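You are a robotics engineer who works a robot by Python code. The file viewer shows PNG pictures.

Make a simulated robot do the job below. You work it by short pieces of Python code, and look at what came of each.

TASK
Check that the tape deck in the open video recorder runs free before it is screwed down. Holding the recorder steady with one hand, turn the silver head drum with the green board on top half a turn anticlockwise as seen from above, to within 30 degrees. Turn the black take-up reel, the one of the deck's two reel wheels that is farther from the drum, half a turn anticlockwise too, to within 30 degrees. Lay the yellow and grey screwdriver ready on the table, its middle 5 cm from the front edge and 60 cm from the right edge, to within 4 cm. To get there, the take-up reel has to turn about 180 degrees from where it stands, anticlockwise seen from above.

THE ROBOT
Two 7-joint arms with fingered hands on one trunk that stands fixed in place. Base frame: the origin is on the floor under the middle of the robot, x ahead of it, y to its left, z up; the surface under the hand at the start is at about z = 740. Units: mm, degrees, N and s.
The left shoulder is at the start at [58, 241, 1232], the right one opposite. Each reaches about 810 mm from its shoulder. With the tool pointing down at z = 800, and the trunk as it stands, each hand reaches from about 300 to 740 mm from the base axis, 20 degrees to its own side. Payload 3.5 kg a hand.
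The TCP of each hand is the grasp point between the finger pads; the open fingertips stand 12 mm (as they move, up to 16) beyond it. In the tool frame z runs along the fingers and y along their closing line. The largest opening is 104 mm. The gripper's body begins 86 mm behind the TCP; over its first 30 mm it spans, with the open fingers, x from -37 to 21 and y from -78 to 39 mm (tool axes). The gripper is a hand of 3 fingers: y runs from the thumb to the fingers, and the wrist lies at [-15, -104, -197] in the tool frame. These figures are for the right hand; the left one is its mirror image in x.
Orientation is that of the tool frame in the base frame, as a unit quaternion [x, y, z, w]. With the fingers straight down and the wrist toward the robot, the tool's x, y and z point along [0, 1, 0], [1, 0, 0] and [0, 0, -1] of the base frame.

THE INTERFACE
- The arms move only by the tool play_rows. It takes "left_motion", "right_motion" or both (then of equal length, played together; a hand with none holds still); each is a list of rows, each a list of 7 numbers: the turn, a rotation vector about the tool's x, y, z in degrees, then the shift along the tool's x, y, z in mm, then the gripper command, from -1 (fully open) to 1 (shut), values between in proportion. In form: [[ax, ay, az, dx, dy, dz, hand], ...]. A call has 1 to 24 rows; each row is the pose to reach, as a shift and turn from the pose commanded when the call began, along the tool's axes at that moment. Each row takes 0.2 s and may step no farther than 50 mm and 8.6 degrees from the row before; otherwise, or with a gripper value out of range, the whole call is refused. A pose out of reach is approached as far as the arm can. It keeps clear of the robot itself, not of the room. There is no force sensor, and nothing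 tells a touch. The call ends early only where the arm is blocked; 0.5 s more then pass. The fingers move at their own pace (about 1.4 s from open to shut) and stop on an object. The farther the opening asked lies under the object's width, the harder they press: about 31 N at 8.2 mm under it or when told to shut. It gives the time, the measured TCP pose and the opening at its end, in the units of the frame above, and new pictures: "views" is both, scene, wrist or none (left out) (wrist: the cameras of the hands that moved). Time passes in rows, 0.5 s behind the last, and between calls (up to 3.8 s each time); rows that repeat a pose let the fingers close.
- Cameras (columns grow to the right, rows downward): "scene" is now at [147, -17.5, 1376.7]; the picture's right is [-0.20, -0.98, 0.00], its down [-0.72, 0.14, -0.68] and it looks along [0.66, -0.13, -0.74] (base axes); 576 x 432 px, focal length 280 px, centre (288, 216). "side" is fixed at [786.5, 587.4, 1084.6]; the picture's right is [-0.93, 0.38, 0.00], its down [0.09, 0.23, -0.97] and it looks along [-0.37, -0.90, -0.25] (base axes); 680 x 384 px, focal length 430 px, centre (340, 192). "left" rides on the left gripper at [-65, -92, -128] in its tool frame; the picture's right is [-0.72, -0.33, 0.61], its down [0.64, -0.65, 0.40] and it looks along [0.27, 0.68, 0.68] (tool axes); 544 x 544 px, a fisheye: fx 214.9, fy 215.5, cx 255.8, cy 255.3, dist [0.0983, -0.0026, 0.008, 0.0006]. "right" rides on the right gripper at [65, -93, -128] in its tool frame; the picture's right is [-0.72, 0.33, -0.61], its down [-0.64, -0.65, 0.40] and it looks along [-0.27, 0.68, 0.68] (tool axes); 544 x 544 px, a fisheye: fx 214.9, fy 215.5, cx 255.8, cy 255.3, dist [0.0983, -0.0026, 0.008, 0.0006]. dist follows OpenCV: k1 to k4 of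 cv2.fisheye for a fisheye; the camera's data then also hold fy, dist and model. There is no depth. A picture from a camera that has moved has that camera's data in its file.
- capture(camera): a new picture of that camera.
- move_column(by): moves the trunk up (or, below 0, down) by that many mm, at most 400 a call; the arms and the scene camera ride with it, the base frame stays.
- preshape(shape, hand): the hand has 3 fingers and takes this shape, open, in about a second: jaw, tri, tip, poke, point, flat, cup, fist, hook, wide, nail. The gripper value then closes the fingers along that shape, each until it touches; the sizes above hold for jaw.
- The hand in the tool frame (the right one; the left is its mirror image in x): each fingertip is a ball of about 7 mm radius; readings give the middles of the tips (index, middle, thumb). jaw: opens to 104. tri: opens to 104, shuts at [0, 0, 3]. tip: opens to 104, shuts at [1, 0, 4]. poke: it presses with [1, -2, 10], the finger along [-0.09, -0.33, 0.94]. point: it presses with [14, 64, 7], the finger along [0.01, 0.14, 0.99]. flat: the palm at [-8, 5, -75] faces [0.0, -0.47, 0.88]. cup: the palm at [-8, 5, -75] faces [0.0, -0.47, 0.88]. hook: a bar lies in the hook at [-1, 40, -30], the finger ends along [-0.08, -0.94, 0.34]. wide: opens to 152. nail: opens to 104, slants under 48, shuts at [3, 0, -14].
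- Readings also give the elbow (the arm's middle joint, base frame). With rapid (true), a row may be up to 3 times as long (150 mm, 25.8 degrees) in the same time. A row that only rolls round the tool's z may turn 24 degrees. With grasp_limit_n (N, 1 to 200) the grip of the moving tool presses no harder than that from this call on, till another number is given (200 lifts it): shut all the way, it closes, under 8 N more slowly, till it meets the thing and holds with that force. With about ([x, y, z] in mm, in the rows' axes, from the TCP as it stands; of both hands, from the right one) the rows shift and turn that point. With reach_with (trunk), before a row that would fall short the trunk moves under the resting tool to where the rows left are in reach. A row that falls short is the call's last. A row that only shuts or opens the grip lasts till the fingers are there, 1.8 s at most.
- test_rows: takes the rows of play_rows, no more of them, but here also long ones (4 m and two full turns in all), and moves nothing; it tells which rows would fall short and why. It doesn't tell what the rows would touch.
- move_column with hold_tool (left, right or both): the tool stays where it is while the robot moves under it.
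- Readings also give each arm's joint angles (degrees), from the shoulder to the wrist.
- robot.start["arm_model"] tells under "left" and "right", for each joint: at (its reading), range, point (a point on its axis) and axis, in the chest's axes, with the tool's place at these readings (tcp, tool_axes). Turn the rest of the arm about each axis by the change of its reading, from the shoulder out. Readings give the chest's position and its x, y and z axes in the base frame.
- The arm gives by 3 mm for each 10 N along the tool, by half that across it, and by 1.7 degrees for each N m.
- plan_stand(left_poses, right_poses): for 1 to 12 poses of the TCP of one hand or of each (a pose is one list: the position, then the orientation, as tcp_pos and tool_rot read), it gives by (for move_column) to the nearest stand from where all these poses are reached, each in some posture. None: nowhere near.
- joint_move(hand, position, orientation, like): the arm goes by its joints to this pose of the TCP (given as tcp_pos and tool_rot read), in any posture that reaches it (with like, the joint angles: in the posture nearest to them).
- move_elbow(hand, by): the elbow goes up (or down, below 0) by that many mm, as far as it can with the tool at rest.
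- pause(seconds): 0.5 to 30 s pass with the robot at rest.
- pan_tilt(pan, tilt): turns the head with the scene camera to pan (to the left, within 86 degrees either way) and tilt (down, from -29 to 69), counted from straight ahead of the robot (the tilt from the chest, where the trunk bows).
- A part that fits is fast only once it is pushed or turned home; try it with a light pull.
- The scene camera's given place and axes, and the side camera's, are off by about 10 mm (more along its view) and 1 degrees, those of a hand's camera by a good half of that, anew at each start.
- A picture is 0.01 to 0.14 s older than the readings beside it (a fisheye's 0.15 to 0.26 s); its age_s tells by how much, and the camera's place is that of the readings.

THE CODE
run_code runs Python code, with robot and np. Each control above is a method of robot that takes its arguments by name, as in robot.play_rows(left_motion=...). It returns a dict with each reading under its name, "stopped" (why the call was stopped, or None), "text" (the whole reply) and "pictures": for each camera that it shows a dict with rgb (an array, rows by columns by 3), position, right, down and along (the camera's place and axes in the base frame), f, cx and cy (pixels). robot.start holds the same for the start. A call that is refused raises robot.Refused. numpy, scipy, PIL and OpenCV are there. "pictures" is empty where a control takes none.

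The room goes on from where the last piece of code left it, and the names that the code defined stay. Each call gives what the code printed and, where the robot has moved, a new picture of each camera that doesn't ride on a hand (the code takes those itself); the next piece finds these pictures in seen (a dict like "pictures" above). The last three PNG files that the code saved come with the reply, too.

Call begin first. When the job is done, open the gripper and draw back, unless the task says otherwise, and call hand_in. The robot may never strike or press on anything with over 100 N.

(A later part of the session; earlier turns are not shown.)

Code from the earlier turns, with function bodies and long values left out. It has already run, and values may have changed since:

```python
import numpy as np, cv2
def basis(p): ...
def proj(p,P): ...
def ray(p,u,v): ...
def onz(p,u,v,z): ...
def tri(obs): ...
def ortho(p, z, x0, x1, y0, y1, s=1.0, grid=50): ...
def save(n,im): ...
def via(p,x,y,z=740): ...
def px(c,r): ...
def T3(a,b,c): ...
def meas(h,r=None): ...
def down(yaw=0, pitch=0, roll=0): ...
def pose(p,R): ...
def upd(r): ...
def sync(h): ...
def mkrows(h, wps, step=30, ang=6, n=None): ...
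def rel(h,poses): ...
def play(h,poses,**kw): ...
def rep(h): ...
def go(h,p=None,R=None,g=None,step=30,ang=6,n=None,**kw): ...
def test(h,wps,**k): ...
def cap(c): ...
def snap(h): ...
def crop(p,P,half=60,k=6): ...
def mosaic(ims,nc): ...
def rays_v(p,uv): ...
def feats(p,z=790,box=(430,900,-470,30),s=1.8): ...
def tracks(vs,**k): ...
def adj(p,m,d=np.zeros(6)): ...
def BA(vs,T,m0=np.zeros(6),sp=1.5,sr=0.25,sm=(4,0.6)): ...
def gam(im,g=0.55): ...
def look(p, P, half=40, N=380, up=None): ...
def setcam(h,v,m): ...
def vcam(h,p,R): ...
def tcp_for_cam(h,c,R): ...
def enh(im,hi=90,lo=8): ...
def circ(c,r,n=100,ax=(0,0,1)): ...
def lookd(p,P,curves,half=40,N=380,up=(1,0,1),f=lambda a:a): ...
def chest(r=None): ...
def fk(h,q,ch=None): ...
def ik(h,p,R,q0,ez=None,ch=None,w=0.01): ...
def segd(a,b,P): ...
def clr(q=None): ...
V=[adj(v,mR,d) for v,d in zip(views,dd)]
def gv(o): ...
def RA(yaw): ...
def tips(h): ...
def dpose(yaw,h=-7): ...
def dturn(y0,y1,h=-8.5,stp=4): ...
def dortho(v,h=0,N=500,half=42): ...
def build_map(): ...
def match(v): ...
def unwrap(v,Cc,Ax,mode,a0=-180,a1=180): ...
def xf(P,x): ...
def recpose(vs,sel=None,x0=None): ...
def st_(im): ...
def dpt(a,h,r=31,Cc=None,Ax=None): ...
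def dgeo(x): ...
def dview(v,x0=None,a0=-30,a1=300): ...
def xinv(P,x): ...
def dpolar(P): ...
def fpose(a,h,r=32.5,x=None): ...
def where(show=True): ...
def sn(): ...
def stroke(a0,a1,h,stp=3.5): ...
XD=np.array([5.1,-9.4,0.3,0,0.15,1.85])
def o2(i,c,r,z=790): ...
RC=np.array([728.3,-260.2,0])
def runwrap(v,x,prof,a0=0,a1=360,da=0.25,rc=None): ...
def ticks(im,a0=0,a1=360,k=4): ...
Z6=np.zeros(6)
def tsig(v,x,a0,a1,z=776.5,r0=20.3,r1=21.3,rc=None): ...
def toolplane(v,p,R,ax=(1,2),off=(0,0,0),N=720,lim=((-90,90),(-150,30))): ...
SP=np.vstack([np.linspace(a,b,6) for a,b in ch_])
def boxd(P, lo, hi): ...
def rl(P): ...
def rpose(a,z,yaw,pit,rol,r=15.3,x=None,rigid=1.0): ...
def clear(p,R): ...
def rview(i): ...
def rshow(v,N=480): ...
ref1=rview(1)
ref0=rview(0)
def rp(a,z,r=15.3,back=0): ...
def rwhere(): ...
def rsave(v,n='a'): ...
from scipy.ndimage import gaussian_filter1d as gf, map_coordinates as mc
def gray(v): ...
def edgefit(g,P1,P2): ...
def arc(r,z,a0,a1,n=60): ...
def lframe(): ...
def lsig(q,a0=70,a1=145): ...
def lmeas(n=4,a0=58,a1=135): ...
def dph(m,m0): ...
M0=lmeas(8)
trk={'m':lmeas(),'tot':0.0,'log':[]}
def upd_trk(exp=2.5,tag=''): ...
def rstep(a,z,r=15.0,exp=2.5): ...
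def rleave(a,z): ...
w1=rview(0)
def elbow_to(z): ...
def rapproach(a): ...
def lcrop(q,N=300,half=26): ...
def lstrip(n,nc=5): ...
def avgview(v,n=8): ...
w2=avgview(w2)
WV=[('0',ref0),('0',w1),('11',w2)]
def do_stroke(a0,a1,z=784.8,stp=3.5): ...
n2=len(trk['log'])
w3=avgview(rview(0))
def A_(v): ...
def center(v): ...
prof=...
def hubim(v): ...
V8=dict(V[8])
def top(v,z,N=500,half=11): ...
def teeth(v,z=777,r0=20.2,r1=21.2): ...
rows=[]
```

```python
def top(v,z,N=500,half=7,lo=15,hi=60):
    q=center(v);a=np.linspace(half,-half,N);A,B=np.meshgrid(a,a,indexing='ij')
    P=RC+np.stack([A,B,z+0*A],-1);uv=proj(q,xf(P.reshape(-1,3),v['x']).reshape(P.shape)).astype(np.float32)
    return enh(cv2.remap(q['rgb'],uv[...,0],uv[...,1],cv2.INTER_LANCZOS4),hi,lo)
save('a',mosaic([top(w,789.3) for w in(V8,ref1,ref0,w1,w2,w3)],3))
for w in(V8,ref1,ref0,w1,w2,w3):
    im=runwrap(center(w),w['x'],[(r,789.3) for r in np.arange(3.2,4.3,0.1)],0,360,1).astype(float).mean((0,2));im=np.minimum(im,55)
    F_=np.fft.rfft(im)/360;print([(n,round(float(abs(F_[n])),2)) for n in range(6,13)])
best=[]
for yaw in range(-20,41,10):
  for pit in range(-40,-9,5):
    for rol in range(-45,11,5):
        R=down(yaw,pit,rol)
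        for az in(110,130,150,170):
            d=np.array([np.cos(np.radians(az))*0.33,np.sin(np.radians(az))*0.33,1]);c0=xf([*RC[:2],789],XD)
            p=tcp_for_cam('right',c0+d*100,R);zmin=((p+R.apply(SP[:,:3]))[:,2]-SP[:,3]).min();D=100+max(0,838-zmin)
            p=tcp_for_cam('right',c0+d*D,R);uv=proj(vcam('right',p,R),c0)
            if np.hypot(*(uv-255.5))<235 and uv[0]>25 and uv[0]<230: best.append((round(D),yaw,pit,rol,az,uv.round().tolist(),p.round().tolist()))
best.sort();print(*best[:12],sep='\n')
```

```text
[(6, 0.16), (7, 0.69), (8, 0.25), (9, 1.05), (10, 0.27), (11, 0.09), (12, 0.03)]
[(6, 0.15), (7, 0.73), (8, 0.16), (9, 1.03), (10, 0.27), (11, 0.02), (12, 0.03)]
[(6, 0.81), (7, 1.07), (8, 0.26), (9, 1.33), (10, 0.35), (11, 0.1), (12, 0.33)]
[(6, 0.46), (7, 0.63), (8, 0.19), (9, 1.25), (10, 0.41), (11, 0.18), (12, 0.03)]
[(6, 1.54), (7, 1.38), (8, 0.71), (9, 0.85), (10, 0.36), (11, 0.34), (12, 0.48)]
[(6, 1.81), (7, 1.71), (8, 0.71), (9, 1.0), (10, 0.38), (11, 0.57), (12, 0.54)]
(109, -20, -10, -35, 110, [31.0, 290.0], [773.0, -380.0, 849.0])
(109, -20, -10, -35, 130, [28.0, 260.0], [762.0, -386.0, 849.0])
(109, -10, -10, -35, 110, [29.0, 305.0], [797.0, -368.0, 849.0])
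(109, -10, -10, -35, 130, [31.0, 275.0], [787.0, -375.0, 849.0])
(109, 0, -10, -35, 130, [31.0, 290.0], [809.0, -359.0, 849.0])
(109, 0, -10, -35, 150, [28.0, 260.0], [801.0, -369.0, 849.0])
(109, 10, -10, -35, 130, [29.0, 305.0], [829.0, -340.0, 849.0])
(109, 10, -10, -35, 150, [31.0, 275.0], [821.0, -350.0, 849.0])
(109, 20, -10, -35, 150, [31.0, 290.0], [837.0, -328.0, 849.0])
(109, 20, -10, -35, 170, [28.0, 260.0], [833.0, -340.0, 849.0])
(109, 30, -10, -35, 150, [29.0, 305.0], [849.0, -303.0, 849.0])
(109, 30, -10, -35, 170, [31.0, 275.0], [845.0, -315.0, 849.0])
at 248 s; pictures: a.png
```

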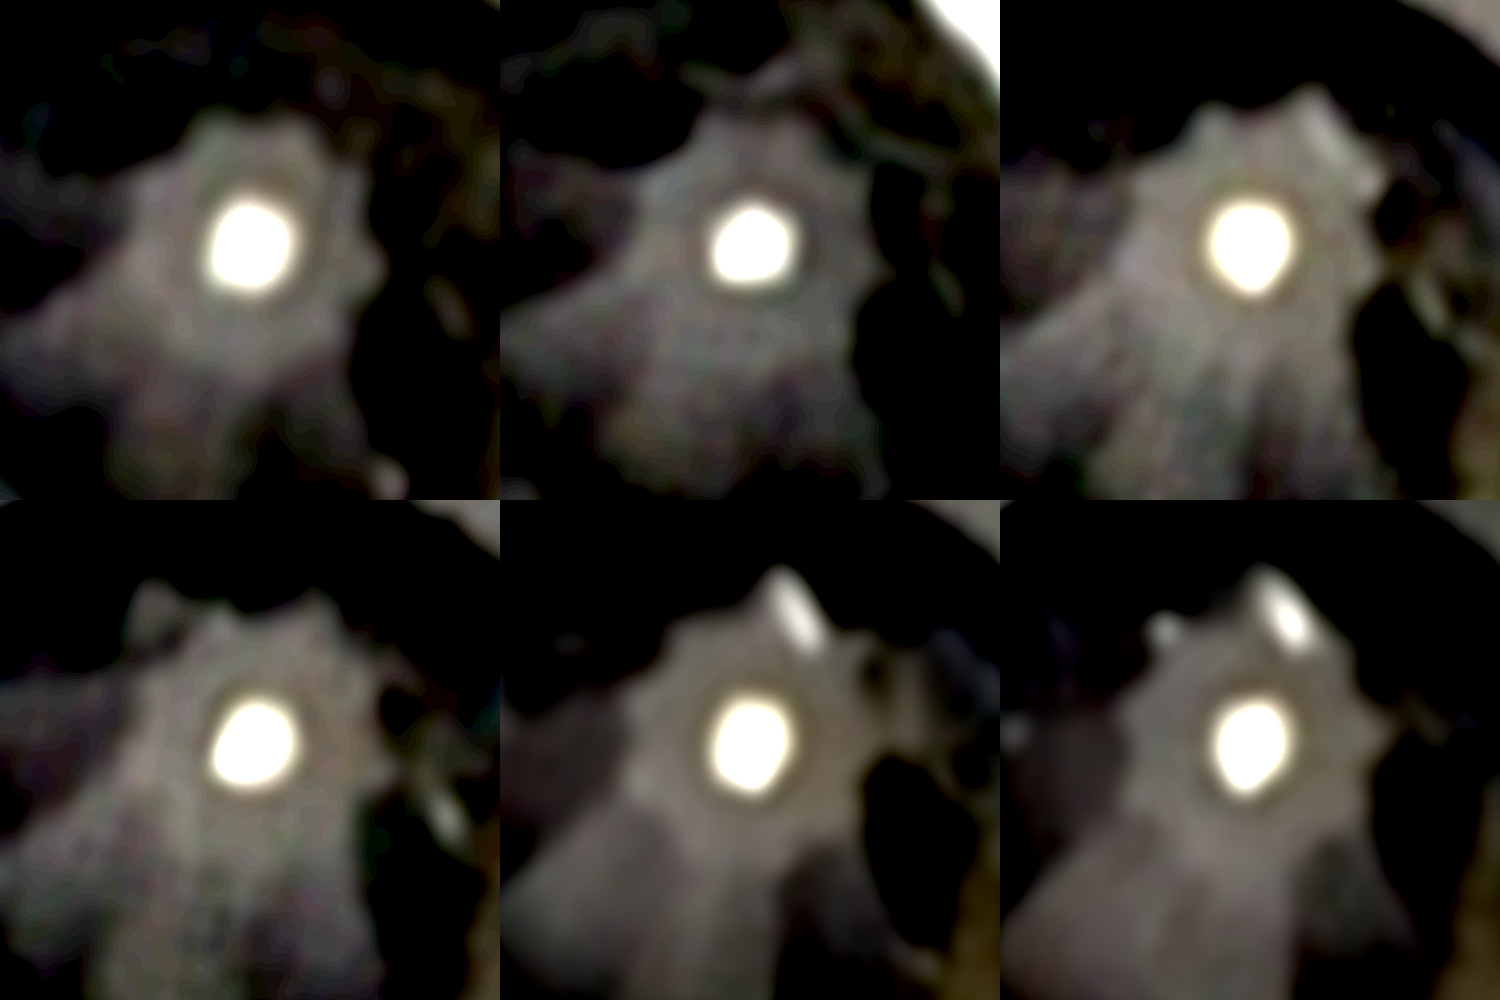

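```python
def band(v,prof):
    im=runwrap(center(v),v['x'],prof,0,360,0.5).astype(float).mean(2);b=gf(im,24,axis=1,mode='wrap');return (im-b)/(b+5)
bands={'ring':[(r,782) for r in np.arange(13.2,15.0,0.1)],'flange':[(r,777) for r in np.arange(17.3,19.8,0.1)],'floor':[(r,780) for r in np.arange(8.5,12,0.1)]}
ims=[]
for k,pf in bands.items():
    B=[band(w,pf) for w in(w1,w2,w3)]
    ims+=[cv2.resize(np.clip(128+1500*b,0,255).astype(np.uint8),(1440,70)) for b in B]
    for (i,j) in((0,1),(1,2)):
        a=np.clip(B[i],-.06,.06);b=np.clip(B[j],-.06,.06)
        c=np.array([(np.roll(a,s,1)*b).mean()/a.std()/b.std() for s in range(720)]);o=np.argsort(-c);pk=[s for s in o if c[s]>=c[(s+1)%720] and c[s]>=c[s-1]][:5]
        print(k,i,j,[(s/2,round(c[s],2)) for s in map(int,pk)],'at44/84',c[88].round(2),c[168].round(2))
save('a',np.vstack(ims))
def edge_r(v,r0,r1,z):
    rs=np.arange(r0,r1,0.05);im=runwrap(center(v),v['x'],[(r,z) for r in rs],0,360,0.5).astype(float).mean(2)
    g=np.abs(np.gradient(gf(im,3,axis=0),axis=0))**2;e=(g*rs[:,None]).sum(0)/g.sum(0);return e-gf(e,12,mode='wrap')
for w in(V8,ref0,w1,w2,w3):
    e=np.clip(edge_r(w,11.9,13.8,782),-.12,.12);F_=np.fft.rfft(e)/360;o=np.argsort(-abs(F_[14:80]))[:5]+14;print([(int(n),round(float(abs(F_[n])),3)) for n in o])
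```

```text
ring 0 1 [(5.5, np.float64(0.31)), (358.0, np.float64(0.26)), (10.0, np.float64(0.25)), (163.5, np.float64(0.14)), (153.0, np.float64(0.13))] at44/84 -0.03 -0.02
ring 1 2 [(359.0, np.float64(0.33)), (10.0, np.float64(0.23)), (274.0, np.float64(0.12)), (106.0, np.float64(0.12)), (299.0, np.float64(0.12))] at44/84 0.03 -0.07
flange 0 1 [(1.5, np.float64(0.57)), (141.5, np.float64(0.13)), (135.0, np.float64(0.13)), (227.5, np.float64(0.1)), (219.5, np.float64(0.08))] at44/84 -0.14 -0.04
flange 1 2 [(0.0, np.float64(0.54)), (76.5, np.float64(0.13)), (224.0, np.float64(0.13)), (69.5, np.float64(0.11)), (67.5, np.float64(0.11))] at44/84 -0.17 0.04
floor 0 1 [(5.5, np.float64(0.37)), (341.0, np.float64(0.14)), (147.0, np.float64(0.13)), (254.5, np.float64(0.13)), (283.0, np.float64(0.11))] at44/84 -0.07 -0.06
floor 1 2 [(1.5, np.float64(0.62)), (208.5, np.float64(0.11)), (244.5, np.float64(0.1)), (155.0, np.float64(0.09)), (130.0, np.float64(0.09))] at44/84 -0.05 0.08
[(24, 0.023), (29, 0.023), (27, 0.022), (25, 0.02), (21, 0.018)]
[(32, 0.016), (18, 0.016), (17, 0.015), (29, 0.014), (25, 0.014)]
[(16, 0.021), (28, 0.017), (17, 0.015), (14, 0.013), (24, 0.013)]
[(19, 0.016), (26, 0.016), (29, 0.015), (18, 0.015), (27, 0.014)]
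[(14, 0.022), (23, 0.015), (21, 0.014), (16, 0.014), (15, 0.013)]
at 248 s; pictures: a.png
```

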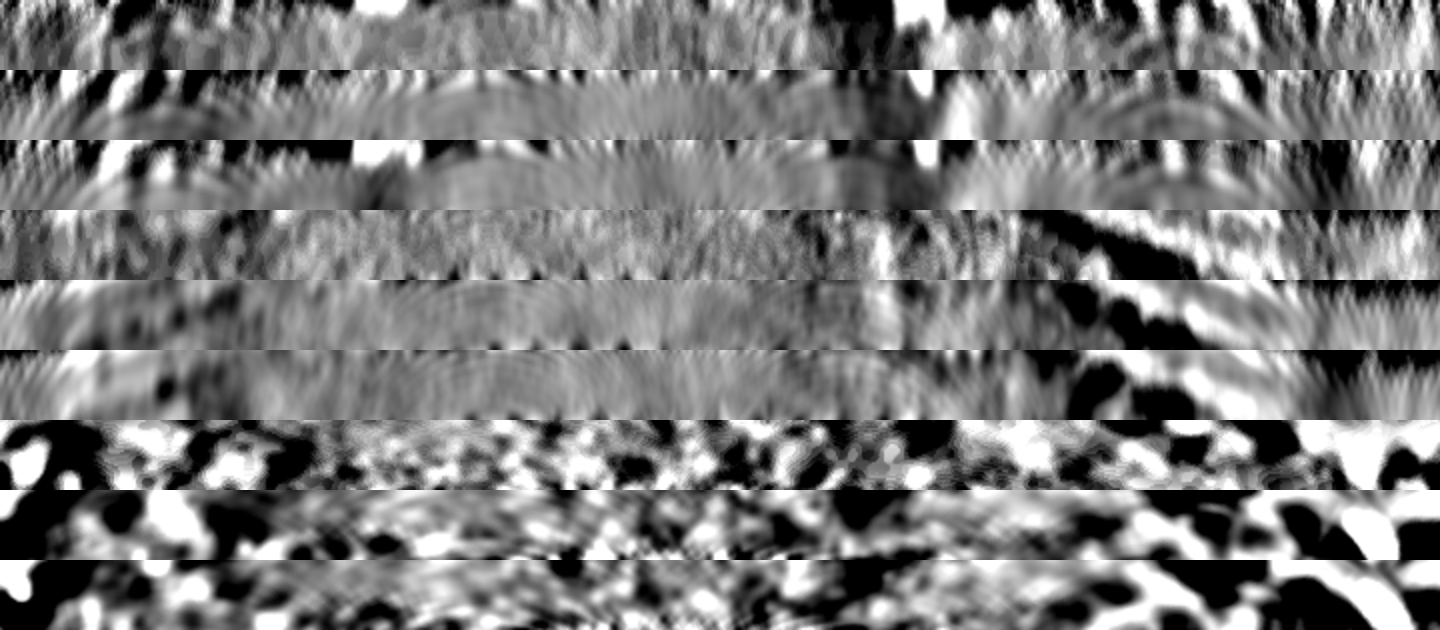

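```python
def tooth_phase(v):
    t,s=teeth(v);m=((t>np.radians(-112))&(t<np.radians(-3)))|((t>np.radians(40))&(t<np.radians(100)));return (-np.degrees(np.angle((s*m*np.exp(-36j*t)).mean()))/36)
def rib_phase(v):
    im=runwrap(center(v),v['x'],[(r,789.3) for r in np.arange(3.2,4.3,0.1)],0,360,1).astype(float).mean((0,2));im=np.minimum(im,45)
    im=im-gf(im,18,mode='wrap');return -np.degrees(np.angle(np.fft.rfft(im)[9]))/9
tp0=np.mean([tooth_phase(w)%10 for w in(ref0,w1)]);rp0=np.mean([rib_phase(w)%40 for w in(ref0,w1)])
def rread(v): print('teeth %.1f  ribs %.1f'%((tooth_phase(v)-tp0)%10,(rib_phase(v)-rp0)%40))
for w in(ref0,w1,w2,w3): rread(w)
import io,contextlib
def cycle(a0,a1,z,stp=3.5):
    buf=io.StringIO()
    with contextlib.redirect_stdout(buf):
        n1=do_stroke(a0,a1,z,stp)
        for zz in np.r_[np.arange(z+0.3,788.2,0.3),789,790.5]: rstep(a1,zz,exp=0)
        rleave(a1,787);elbow_to(1100);w=avgview(rview(0));WV.append(('s',w))
    T_=buf.getvalue().split('\n');print('\n'.join(l for l in T_ if l.startswith('a') or 'STOP' in l));rread(w);rep('left')
    im=lstrip(n1,7);save('b',cv2.resize(im,None,fx=0.66,fy=0.66,interpolation=cv2.INTER_AREA))
    save('a',np.vstack([mosaic([rshow(A_(x),500) for x in(w1,WV[-2][1],w)],3),mosaic([top(x,789.3) for x in(w1,WV[-2][1],w)],3)]))
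cycle(118,144,784.8)
```

```text
teeth 0.0  ribs 39.4
teeth 10.0  ribs 0.6
teeth 1.1  ribs 8.2
teeth 4.9  ribs 12.4
a118 z789.0 d -0.1 corr 0.97 tot -0.1 absoff -5.0 amp 6.7 [1.4, 0.7, 3.0]
a118 z787.0 d 0.1 corr 1.00 tot 0.0 absoff -5.1 amp 7.1 [1.4, 0.7, 3.0]
a118 z786.2 d -0.1 corr 0.98 tot -0.1 absoff -5.0 amp 6.8 [1.4, 0.7, 3.0]
a118 z785.5 d -4.1 corr 0.89 tot -4.2 absoff 4.9 amp 6.1 [1.4, 0.7, 3.0]
a118 z784.8 d -4.7 corr 0.97 tot -8.9 absoff 5.0 amp 5.4 [1.3, 0.2, 2.6]
a122 z784.8 d 5.6 corr 0.97 tot -3.3 absoff 5.0 amp 5.9 [1.3, 0.2, 2.6]
a125 z784.8 d 6.9 corr 0.93 tot 3.6 absoff -5.0 amp 4.9 [1.8, 1.3, 3.9]
a129 z784.8 d 6.5 corr 0.91 tot 10.0 absoff -5.1 amp 4.5 [2.4, -1.0, 1.5]
a133 z784.8 d -0.7 corr 0.98 tot 9.3 absoff -5.0 amp 6.2 [3.8, -8.9, -1.4]
a137 z784.8 d 3.6 corr 0.97 tot 13.0 absoff -5.1 amp 3.3 [3.3, -5.6, 1.1]
a140 z784.8 d 8.8 corr 0.97 tot 21.8 absoff -4.9 amp 8.0 [2.1, 0.9, 3.3]
a144 z784.8 d 1.2 corr 0.98 tot 23.0 absoff 5.1 amp 8.2 [2.1, 0.9, 3.3]
a144 z785.1 d 0.1 corr 1.00 tot 23.1 absoff 5.1 amp 7.9 [2.1, 0.9, 3.3]
a144 z785.4 d 0.7 corr 0.99 tot 23.8 absoff 5.0 amp 6.5 [2.2, 2.5, 2.9]
a144 z785.7 d 2.8 corr 0.71 tot 26.6 absoff -4.8 amp 3.0 [1.9, 1.1, 3.1]
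a144 z786.0 d 2.3 corr 0.83 tot 28.9 absoff -4.9 amp 6.1 [2.7, -0.4, 2.9]
a144 z786.3 d 3.7 corr 0.87 tot 32.6 absoff -4.6 amp 7.0 [2.7, -0.4, 2.9]
a144 z786.6 d -2.3 corr 0.96 tot 30.3 absoff -4.5 amp 7.0 [2.7, -0.4, 2.9]
a144 z786.9 d -0.1 corr 0.99 tot 30.2 absoff -4.6 amp 6.0 [2.7, -0.4, 2.9]
a144 z787.2 d 0.2 corr 1.00 tot 30.4 absoff -4.6 amp 6.2 [2.7, -0.4, 2.9]
a144 z787.5 d -0.1 corr 1.00 tot 30.3 absoff -4.7 amp 6.0 [2.7, -0.4, 2.9]
a144 z787.8 d -0.0 corr 0.99 tot 30.3 absoff -4.9 amp 6.2 [2.7, -0.4, 2.9]
a144 z788.1 d 0.1 corr 0.99 tot 30.4 absoff -4.7 amp 6.3 [2.7, -0.4, 2.9]
a144 z789.0 d -0.0 corr 0.99 tot 30.3 absoff -4.8 amp 6.1 [2.7, -0.4, 2.9]
a144 z790.5 d -0.1 corr 0.99 tot 30.2 absoff -4.7 amp 5.5 [2.7, -0.4, 2.9]
teeth 4.1  ribs 34.3
left t 280.0 pos [729.4 -61.4 766.5] err [ 0.7  0.3 -0.5] rot err [ 0.2 -0.1 -0.3] open 1.7 J [82.7, -4.0, -84.8, 50.0, 22.8, -55.8, 127.7] elb [388.4, 190.6, 967.0] chest [89.5, 0.1, 1080.9]
at 280 s; pictures: scene, side, b.png, a.png
```

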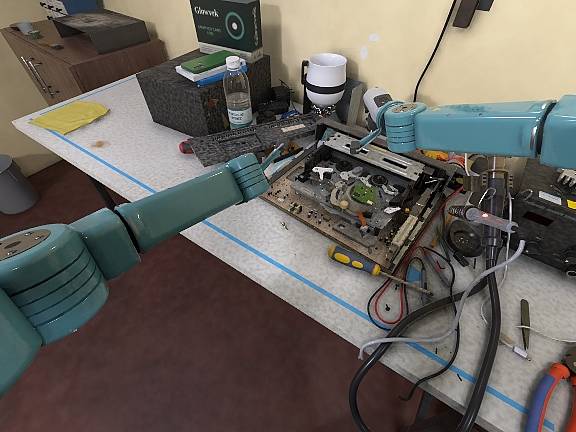

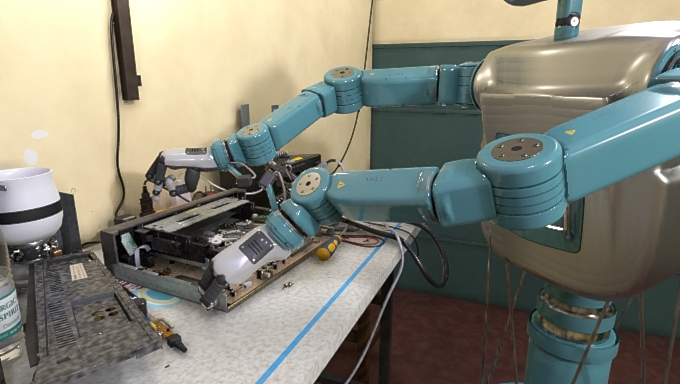

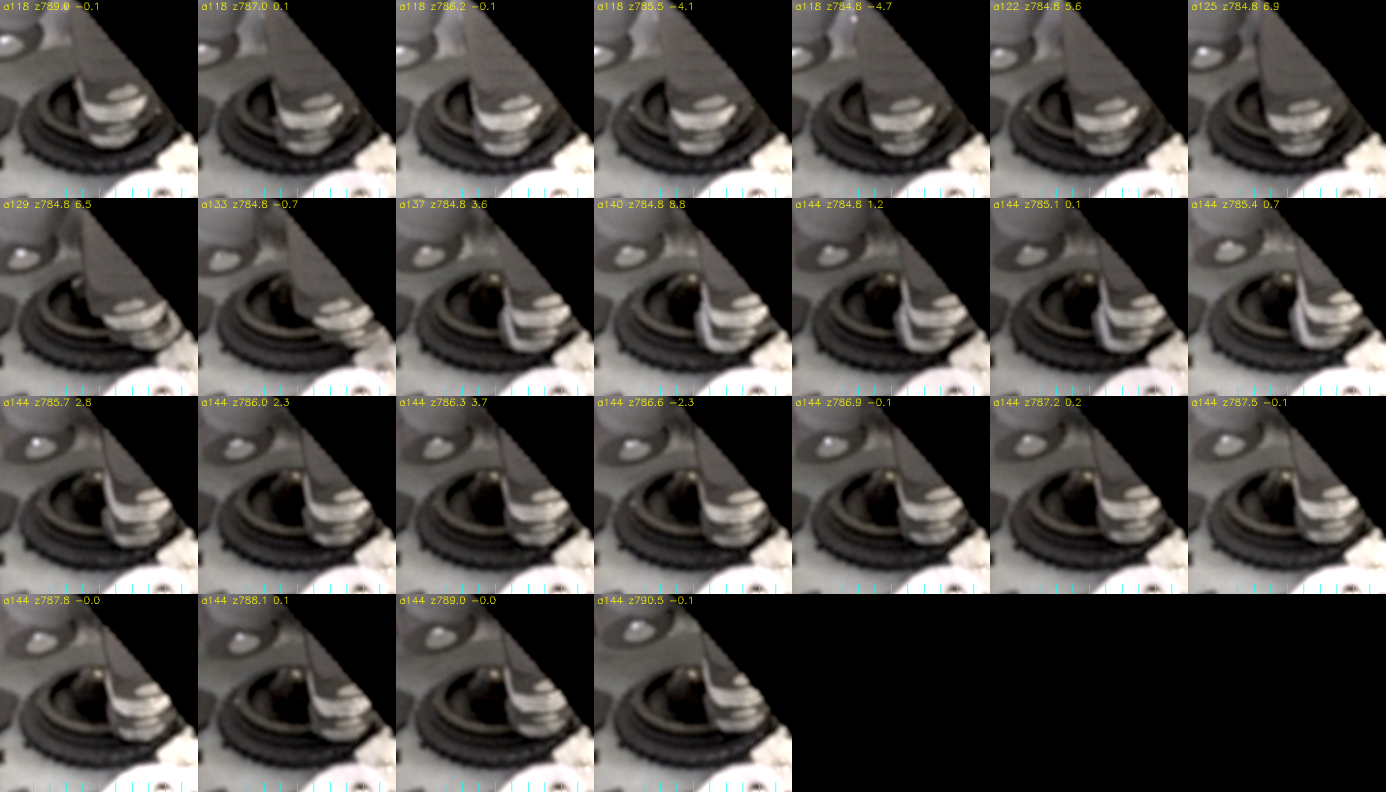

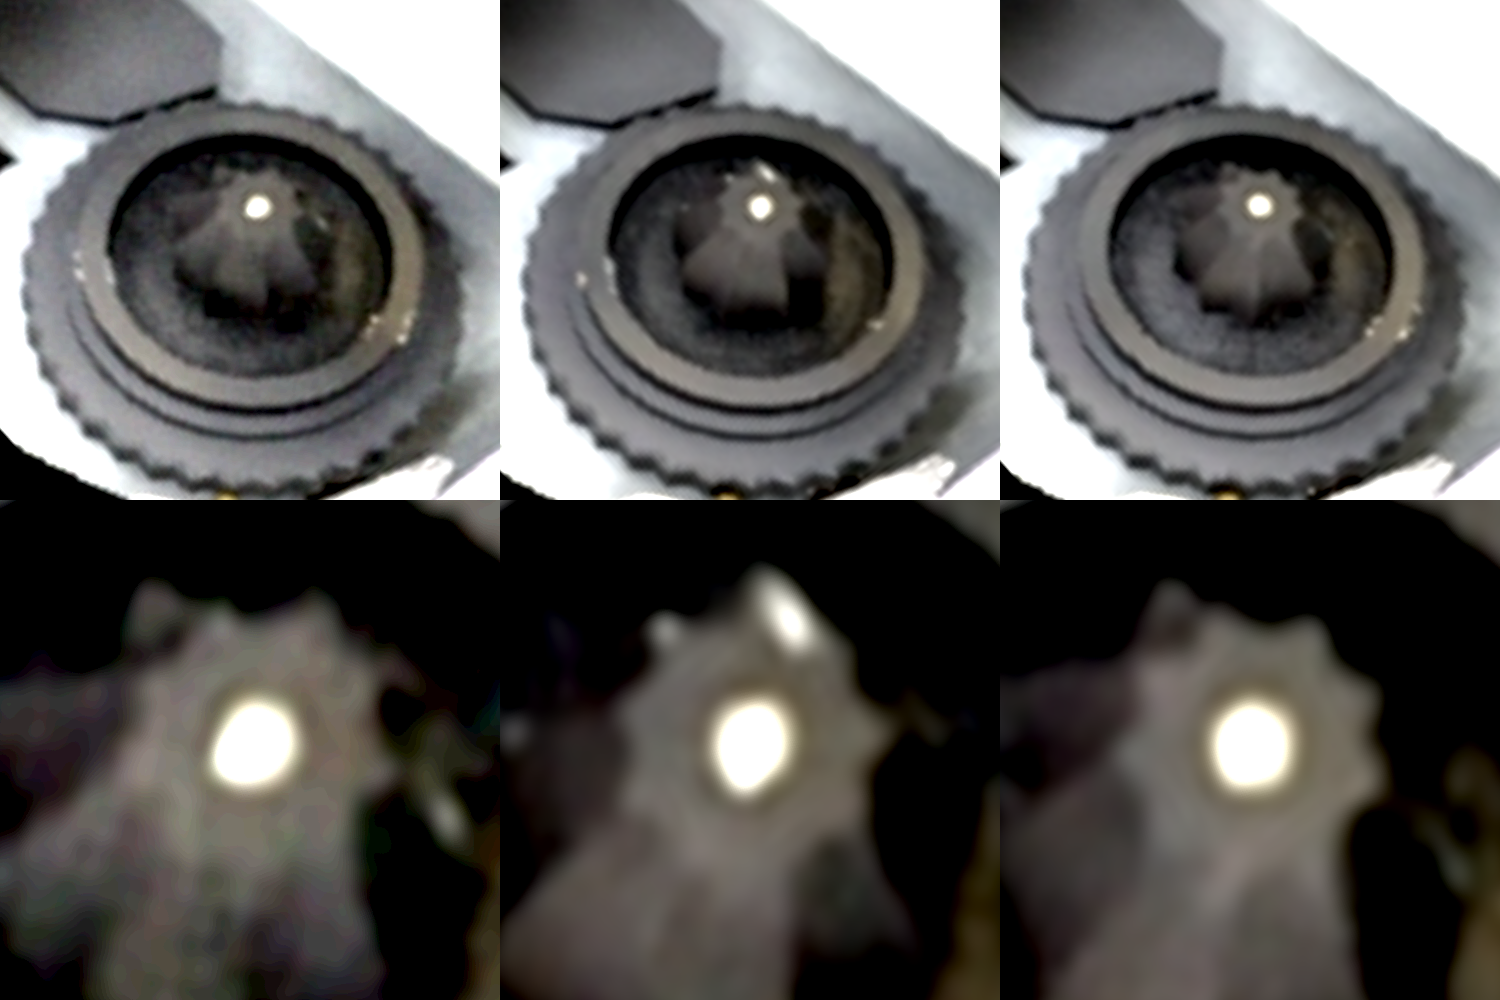

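```python
cycle(90,126,785.2)
```

```text
a90 z789.0 d 0.2 corr 0.99 tot 0.2 absoff -4.6 amp 4.4 [2.7, -0.4, 2.9]
a90 z787.0 d -0.0 corr 0.99 tot 0.2 absoff -4.6 amp 4.2 [2.7, -0.4, 2.9]
a90 z786.2 d -0.2 corr 0.98 tot -0.0 absoff -4.7 amp 4.7 [2.7, -0.4, 2.9]
a90 z785.5 d -0.0 corr 0.94 tot -0.1 absoff -4.5 amp 6.9 [2.7, -0.4, 2.9]
a90 z785.2 d 0.4 corr 0.96 tot 0.3 absoff -4.5 amp 6.0 [2.7, -0.4, 2.9]
a94 z785.2 d 0.9 corr 0.92 tot 1.2 absoff -4.8 amp 5.8 [2.7, -0.4, 2.9]
a97 z785.2 d 2.7 corr 0.81 tot 3.9 absoff -4.4 amp 5.4 [2.7, -0.4, 2.9]
a101 z785.2 d -0.1 corr 0.93 tot 3.8 absoff -4.6 amp 5.5 [1.9, -1.8, 3.1]
a104 z785.2 d -0.2 corr 1.00 tot 3.6 absoff -4.6 amp 6.7 [2.6, -6.6, 0.5]
a108 z785.2 d 7.4 corr 0.97 tot 10.9 absoff -4.5 amp 6.2 [2.0, -1.2, 3.0]
a112 z785.2 d 1.7 corr 0.85 tot 12.6 absoff -5.1 amp 2.6 [2.0, -1.2, 3.0]
a115 z785.2 d 4.1 corr 0.80 tot 16.7 absoff -4.6 amp 2.4 [1.8, 0.9, 2.8]
a119 z785.2 d 5.5 corr 0.74 tot 22.1 absoff -4.3 amp 2.4 [1.8, 0.9, 2.8]
a122 z785.2 d 7.1 corr 0.84 tot 29.3 absoff -4.4 amp 6.1 [3.0, 0.0, 3.6]
a126 z785.2 d -0.8 corr 0.98 tot 28.4 absoff -4.4 amp 4.2 [2.3, -0.3, 3.5]
a126 z785.5 d -2.9 corr 0.93 tot 25.6 absoff -4.7 amp 5.5 [1.3, 3.3, 3.2]
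a126 z785.8 d -4.7 corr 0.93 tot 20.9 absoff -4.4 amp 8.0 [1.5, -0.5, 3.1]
a126 z786.1 d -4.3 corr 0.94 tot 16.6 absoff -4.6 amp 5.9 [2.6, 1.4, 2.9]
a126 z786.4 d -0.6 corr 0.97 tot 16.0 absoff -4.7 amp 6.2 [2.6, 1.4, 2.9]
a126 z786.7 d -0.0 corr 1.00 tot 16.0 absoff -4.8 amp 6.0 [2.6, 1.4, 2.9]
a126 z787.0 d 0.0 corr 0.99 tot 16.0 absoff -4.7 amp 6.7 [2.6, 1.4, 2.9]
a126 z787.3 d 0.9 corr 0.93 tot 16.9 absoff -4.4 amp 6.8 [2.6, 1.4, 2.9]
a126 z787.6 d -0.4 corr 0.86 tot 16.5 absoff -4.6 amp 5.9 [2.6, 1.4, 2.9]
a126 z787.9 d 0.0 corr 0.97 tot 16.5 absoff -4.6 amp 5.6 [2.6, 1.4, 2.9]
a126 z788.2 d 0.1 corr 0.99 tot 16.6 absoff -4.6 amp 5.9 [2.6, 1.4, 2.9]
a126 z789.0 d -0.0 corr 0.99 tot 16.6 absoff -4.6 amp 5.4 [2.6, 1.4, 2.9]
a126 z790.5 d 0.1 corr 0.99 tot 16.8 absoff -4.6 amp 5.4 [2.6, 1.4, 2.9]
teeth 1.1  ribs 15.8
left t 315.5 pos [729.6 -60.9 766.5] err [ 0.9  0.8 -0.5] rot err [ 0.2 -0.1 -0.2] open 0.6 J [82.7, -3.7, -84.2, 50.6, 22.4, -56.3, 127.5] elb [389.8, 191.7, 965.2] chest [90.6, 0.1, 1079.0]
at 315 s; pictures: scene, side, b.png, a.png
```

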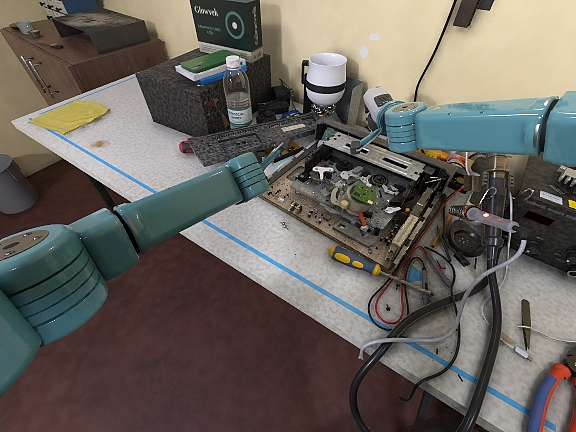

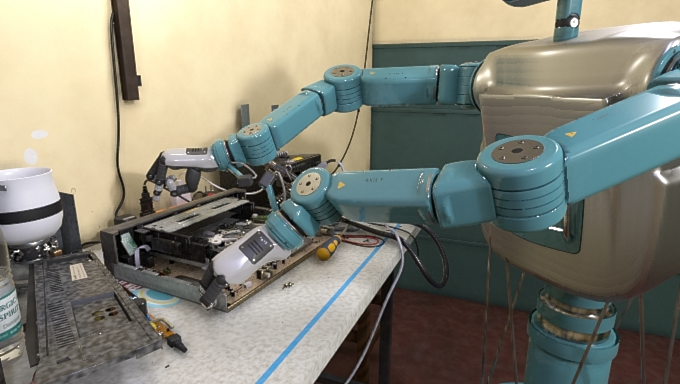

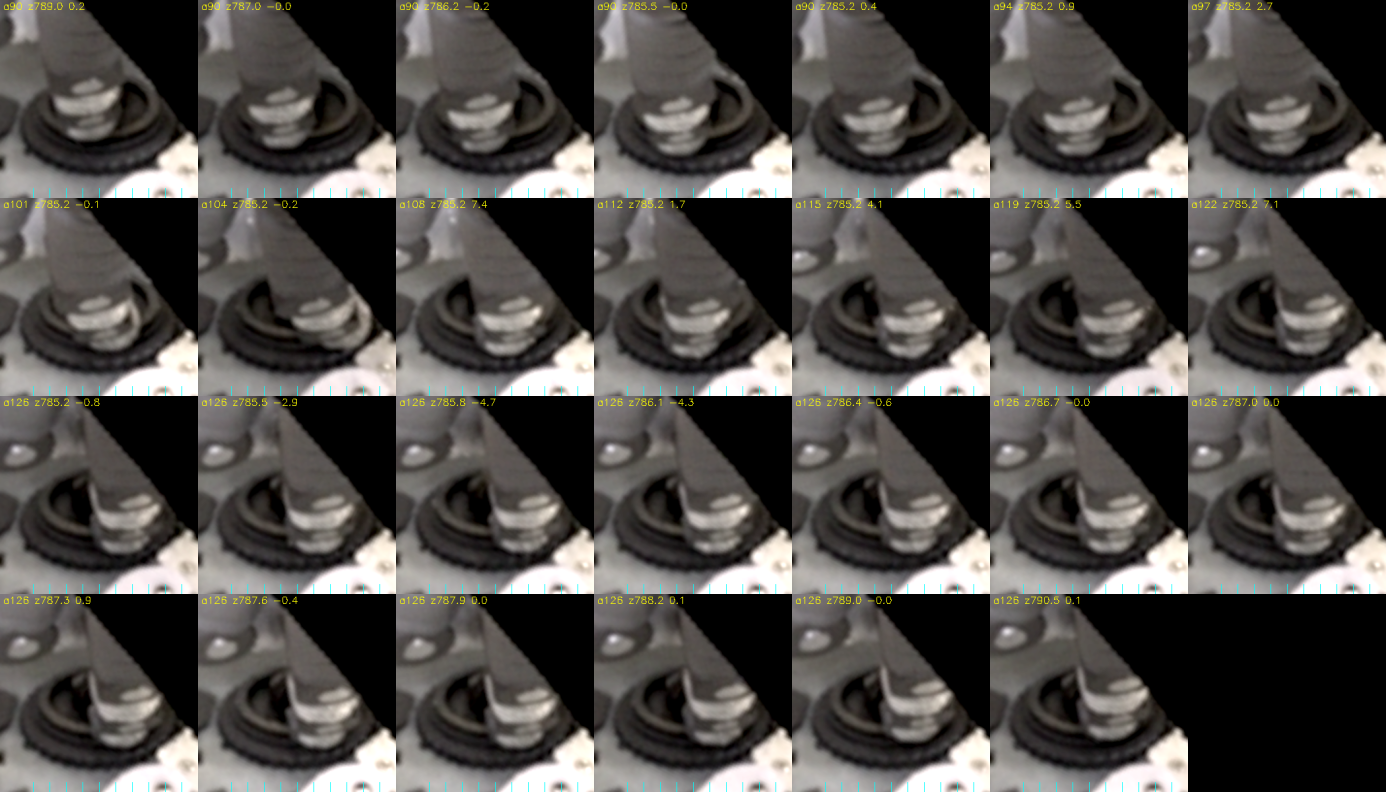

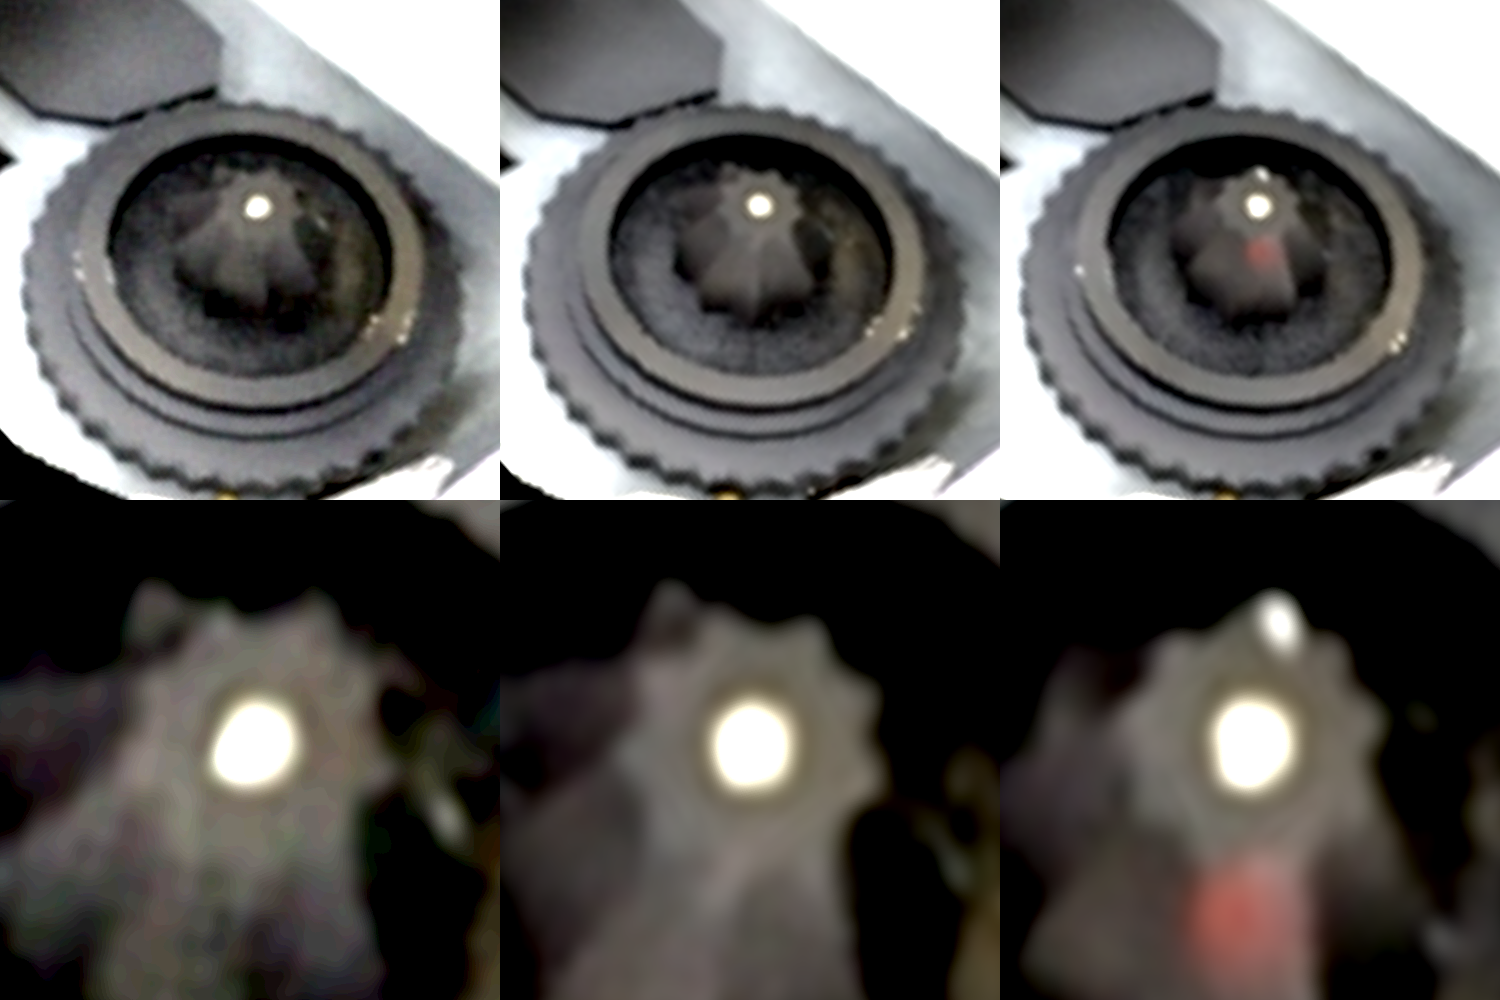

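```python
cycle(90,136,785.3,stp=4)
```

```text
a90 z789.0 d 0.2 corr 0.99 tot 0.2 absoff 2.6 amp 3.6 [2.6, 1.4, 2.9]
a90 z787.0 d -0.4 corr 0.95 tot -0.2 absoff 2.5 amp 3.9 [2.6, 1.4, 2.9]
a90 z786.2 d -0.1 corr 0.98 tot -0.4 absoff 2.6 amp 4.8 [2.6, 1.4, 2.9]
a90 z785.5 d 0.0 corr 0.99 tot -0.4 absoff 2.5 amp 5.2 [2.6, 1.4, 2.9]
a90 z785.3 d 1.5 corr 0.97 tot 1.2 absoff 2.5 amp 6.8 [2.6, 1.4, 2.9]
a94 z785.3 d 2.4 corr 0.82 tot 3.6 absoff 2.5 amp 6.3 [2.3, 0.3, 2.2]
a98 z785.3 d 5.1 corr 0.81 tot 8.6 absoff 2.4 amp 3.2 [2.6, 2.0, 3.4]
a102 z785.3 d -0.2 corr 0.90 tot 8.4 absoff 2.6 amp 4.1 [3.0, -7.1, -1.1]
a105 z785.3 d 6.5 corr 0.74 tot 14.9 absoff 2.3 amp 1.9 [3.2, -6.0, -0.3]
a109 z785.3 d 5.8 corr 0.67 tot 20.7 absoff 2.5 amp 6.4 [1.9, 1.3, 2.0]
a113 z785.3 d 0.8 corr 0.96 tot 21.6 absoff 2.4 amp 5.1 [2.0, -1.3, 3.3]
a117 z785.3 d 2.0 corr 0.92 tot 23.6 absoff 2.5 amp 3.0 [2.4, 0.7, 2.9]
a121 z785.3 d 1.4 corr 0.94 tot 24.9 absoff 2.9 amp 6.1 [2.4, 0.7, 2.9]
a124 z785.3 d 1.5 corr 0.97 tot 26.4 absoff 2.8 amp 7.0 [2.5, -1.3, 2.6]
a128 z785.3 d 7.1 corr 0.94 tot 33.5 absoff 2.6 amp 7.7 [2.1, 1.5, 3.4]
a132 z785.3 d -0.6 corr 0.99 tot 32.9 absoff 2.6 amp 4.4 [2.1, 0.6, 2.7]
a136 z785.3 d 6.8 corr 0.97 tot 39.7 absoff 2.5 amp 6.2 [1.2, 1.4, 2.8]
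a136 z785.6 d 1.1 corr 0.97 tot 40.7 absoff 2.4 amp 6.1 [1.7, -0.3, 2.7]
a136 z785.9 d -4.0 corr 0.95 tot 36.7 absoff 2.7 amp 8.7 [2.2, 0.9, 2.8]
a136 z786.2 d 1.7 corr 0.92 tot 38.4 absoff 2.6 amp 6.8 [1.9, 0.2, 2.6]
a136 z786.5 d 0.0 corr 1.00 tot 38.4 absoff 2.7 amp 6.8 [1.9, 0.2, 2.6]
a136 z786.8 d -0.0 corr 1.00 tot 38.4 absoff 2.7 amp 6.8 [1.9, 0.2, 2.6]
a136 z787.1 d -1.0 corr 0.96 tot 37.4 absoff 2.6 amp 7.4 [1.9, 0.2, 2.6]
a136 z787.4 d -2.0 corr 0.95 tot 35.4 absoff 2.5 amp 8.3 [1.6, -1.2, 3.5]
a136 z787.7 d 0.2 corr 0.99 tot 35.6 absoff 2.5 amp 6.9 [1.6, -1.2, 3.5]
a136 z788.0 d -0.0 corr 0.98 tot 35.6 absoff 2.5 amp 7.9 [1.6, -1.2, 3.5]
a136 z789.0 d -0.1 corr 0.99 tot 35.5 absoff 2.6 amp 7.3 [1.6, -1.2, 3.5]
a136 z790.5 d 0.1 corr 1.00 tot 35.7 absoff 2.7 amp 6.5 [1.6, -1.2, 3.5]
teeth 7.0  ribs 11.8
left t 352.0 pos [729.3 -61.  766.4] err [ 0.6  0.7 -0.6] rot err [ 0.3 -0.  -0.1] open 1.0 J [82.7, -3.9, -84.6, 50.2, 22.6, -56.0, 127.7] elb [385.2, 193.1, 967.7] chest [90.4, 0.7, 1079.4]
at 352 s; pictures: scene, side, b.png, a.png
```

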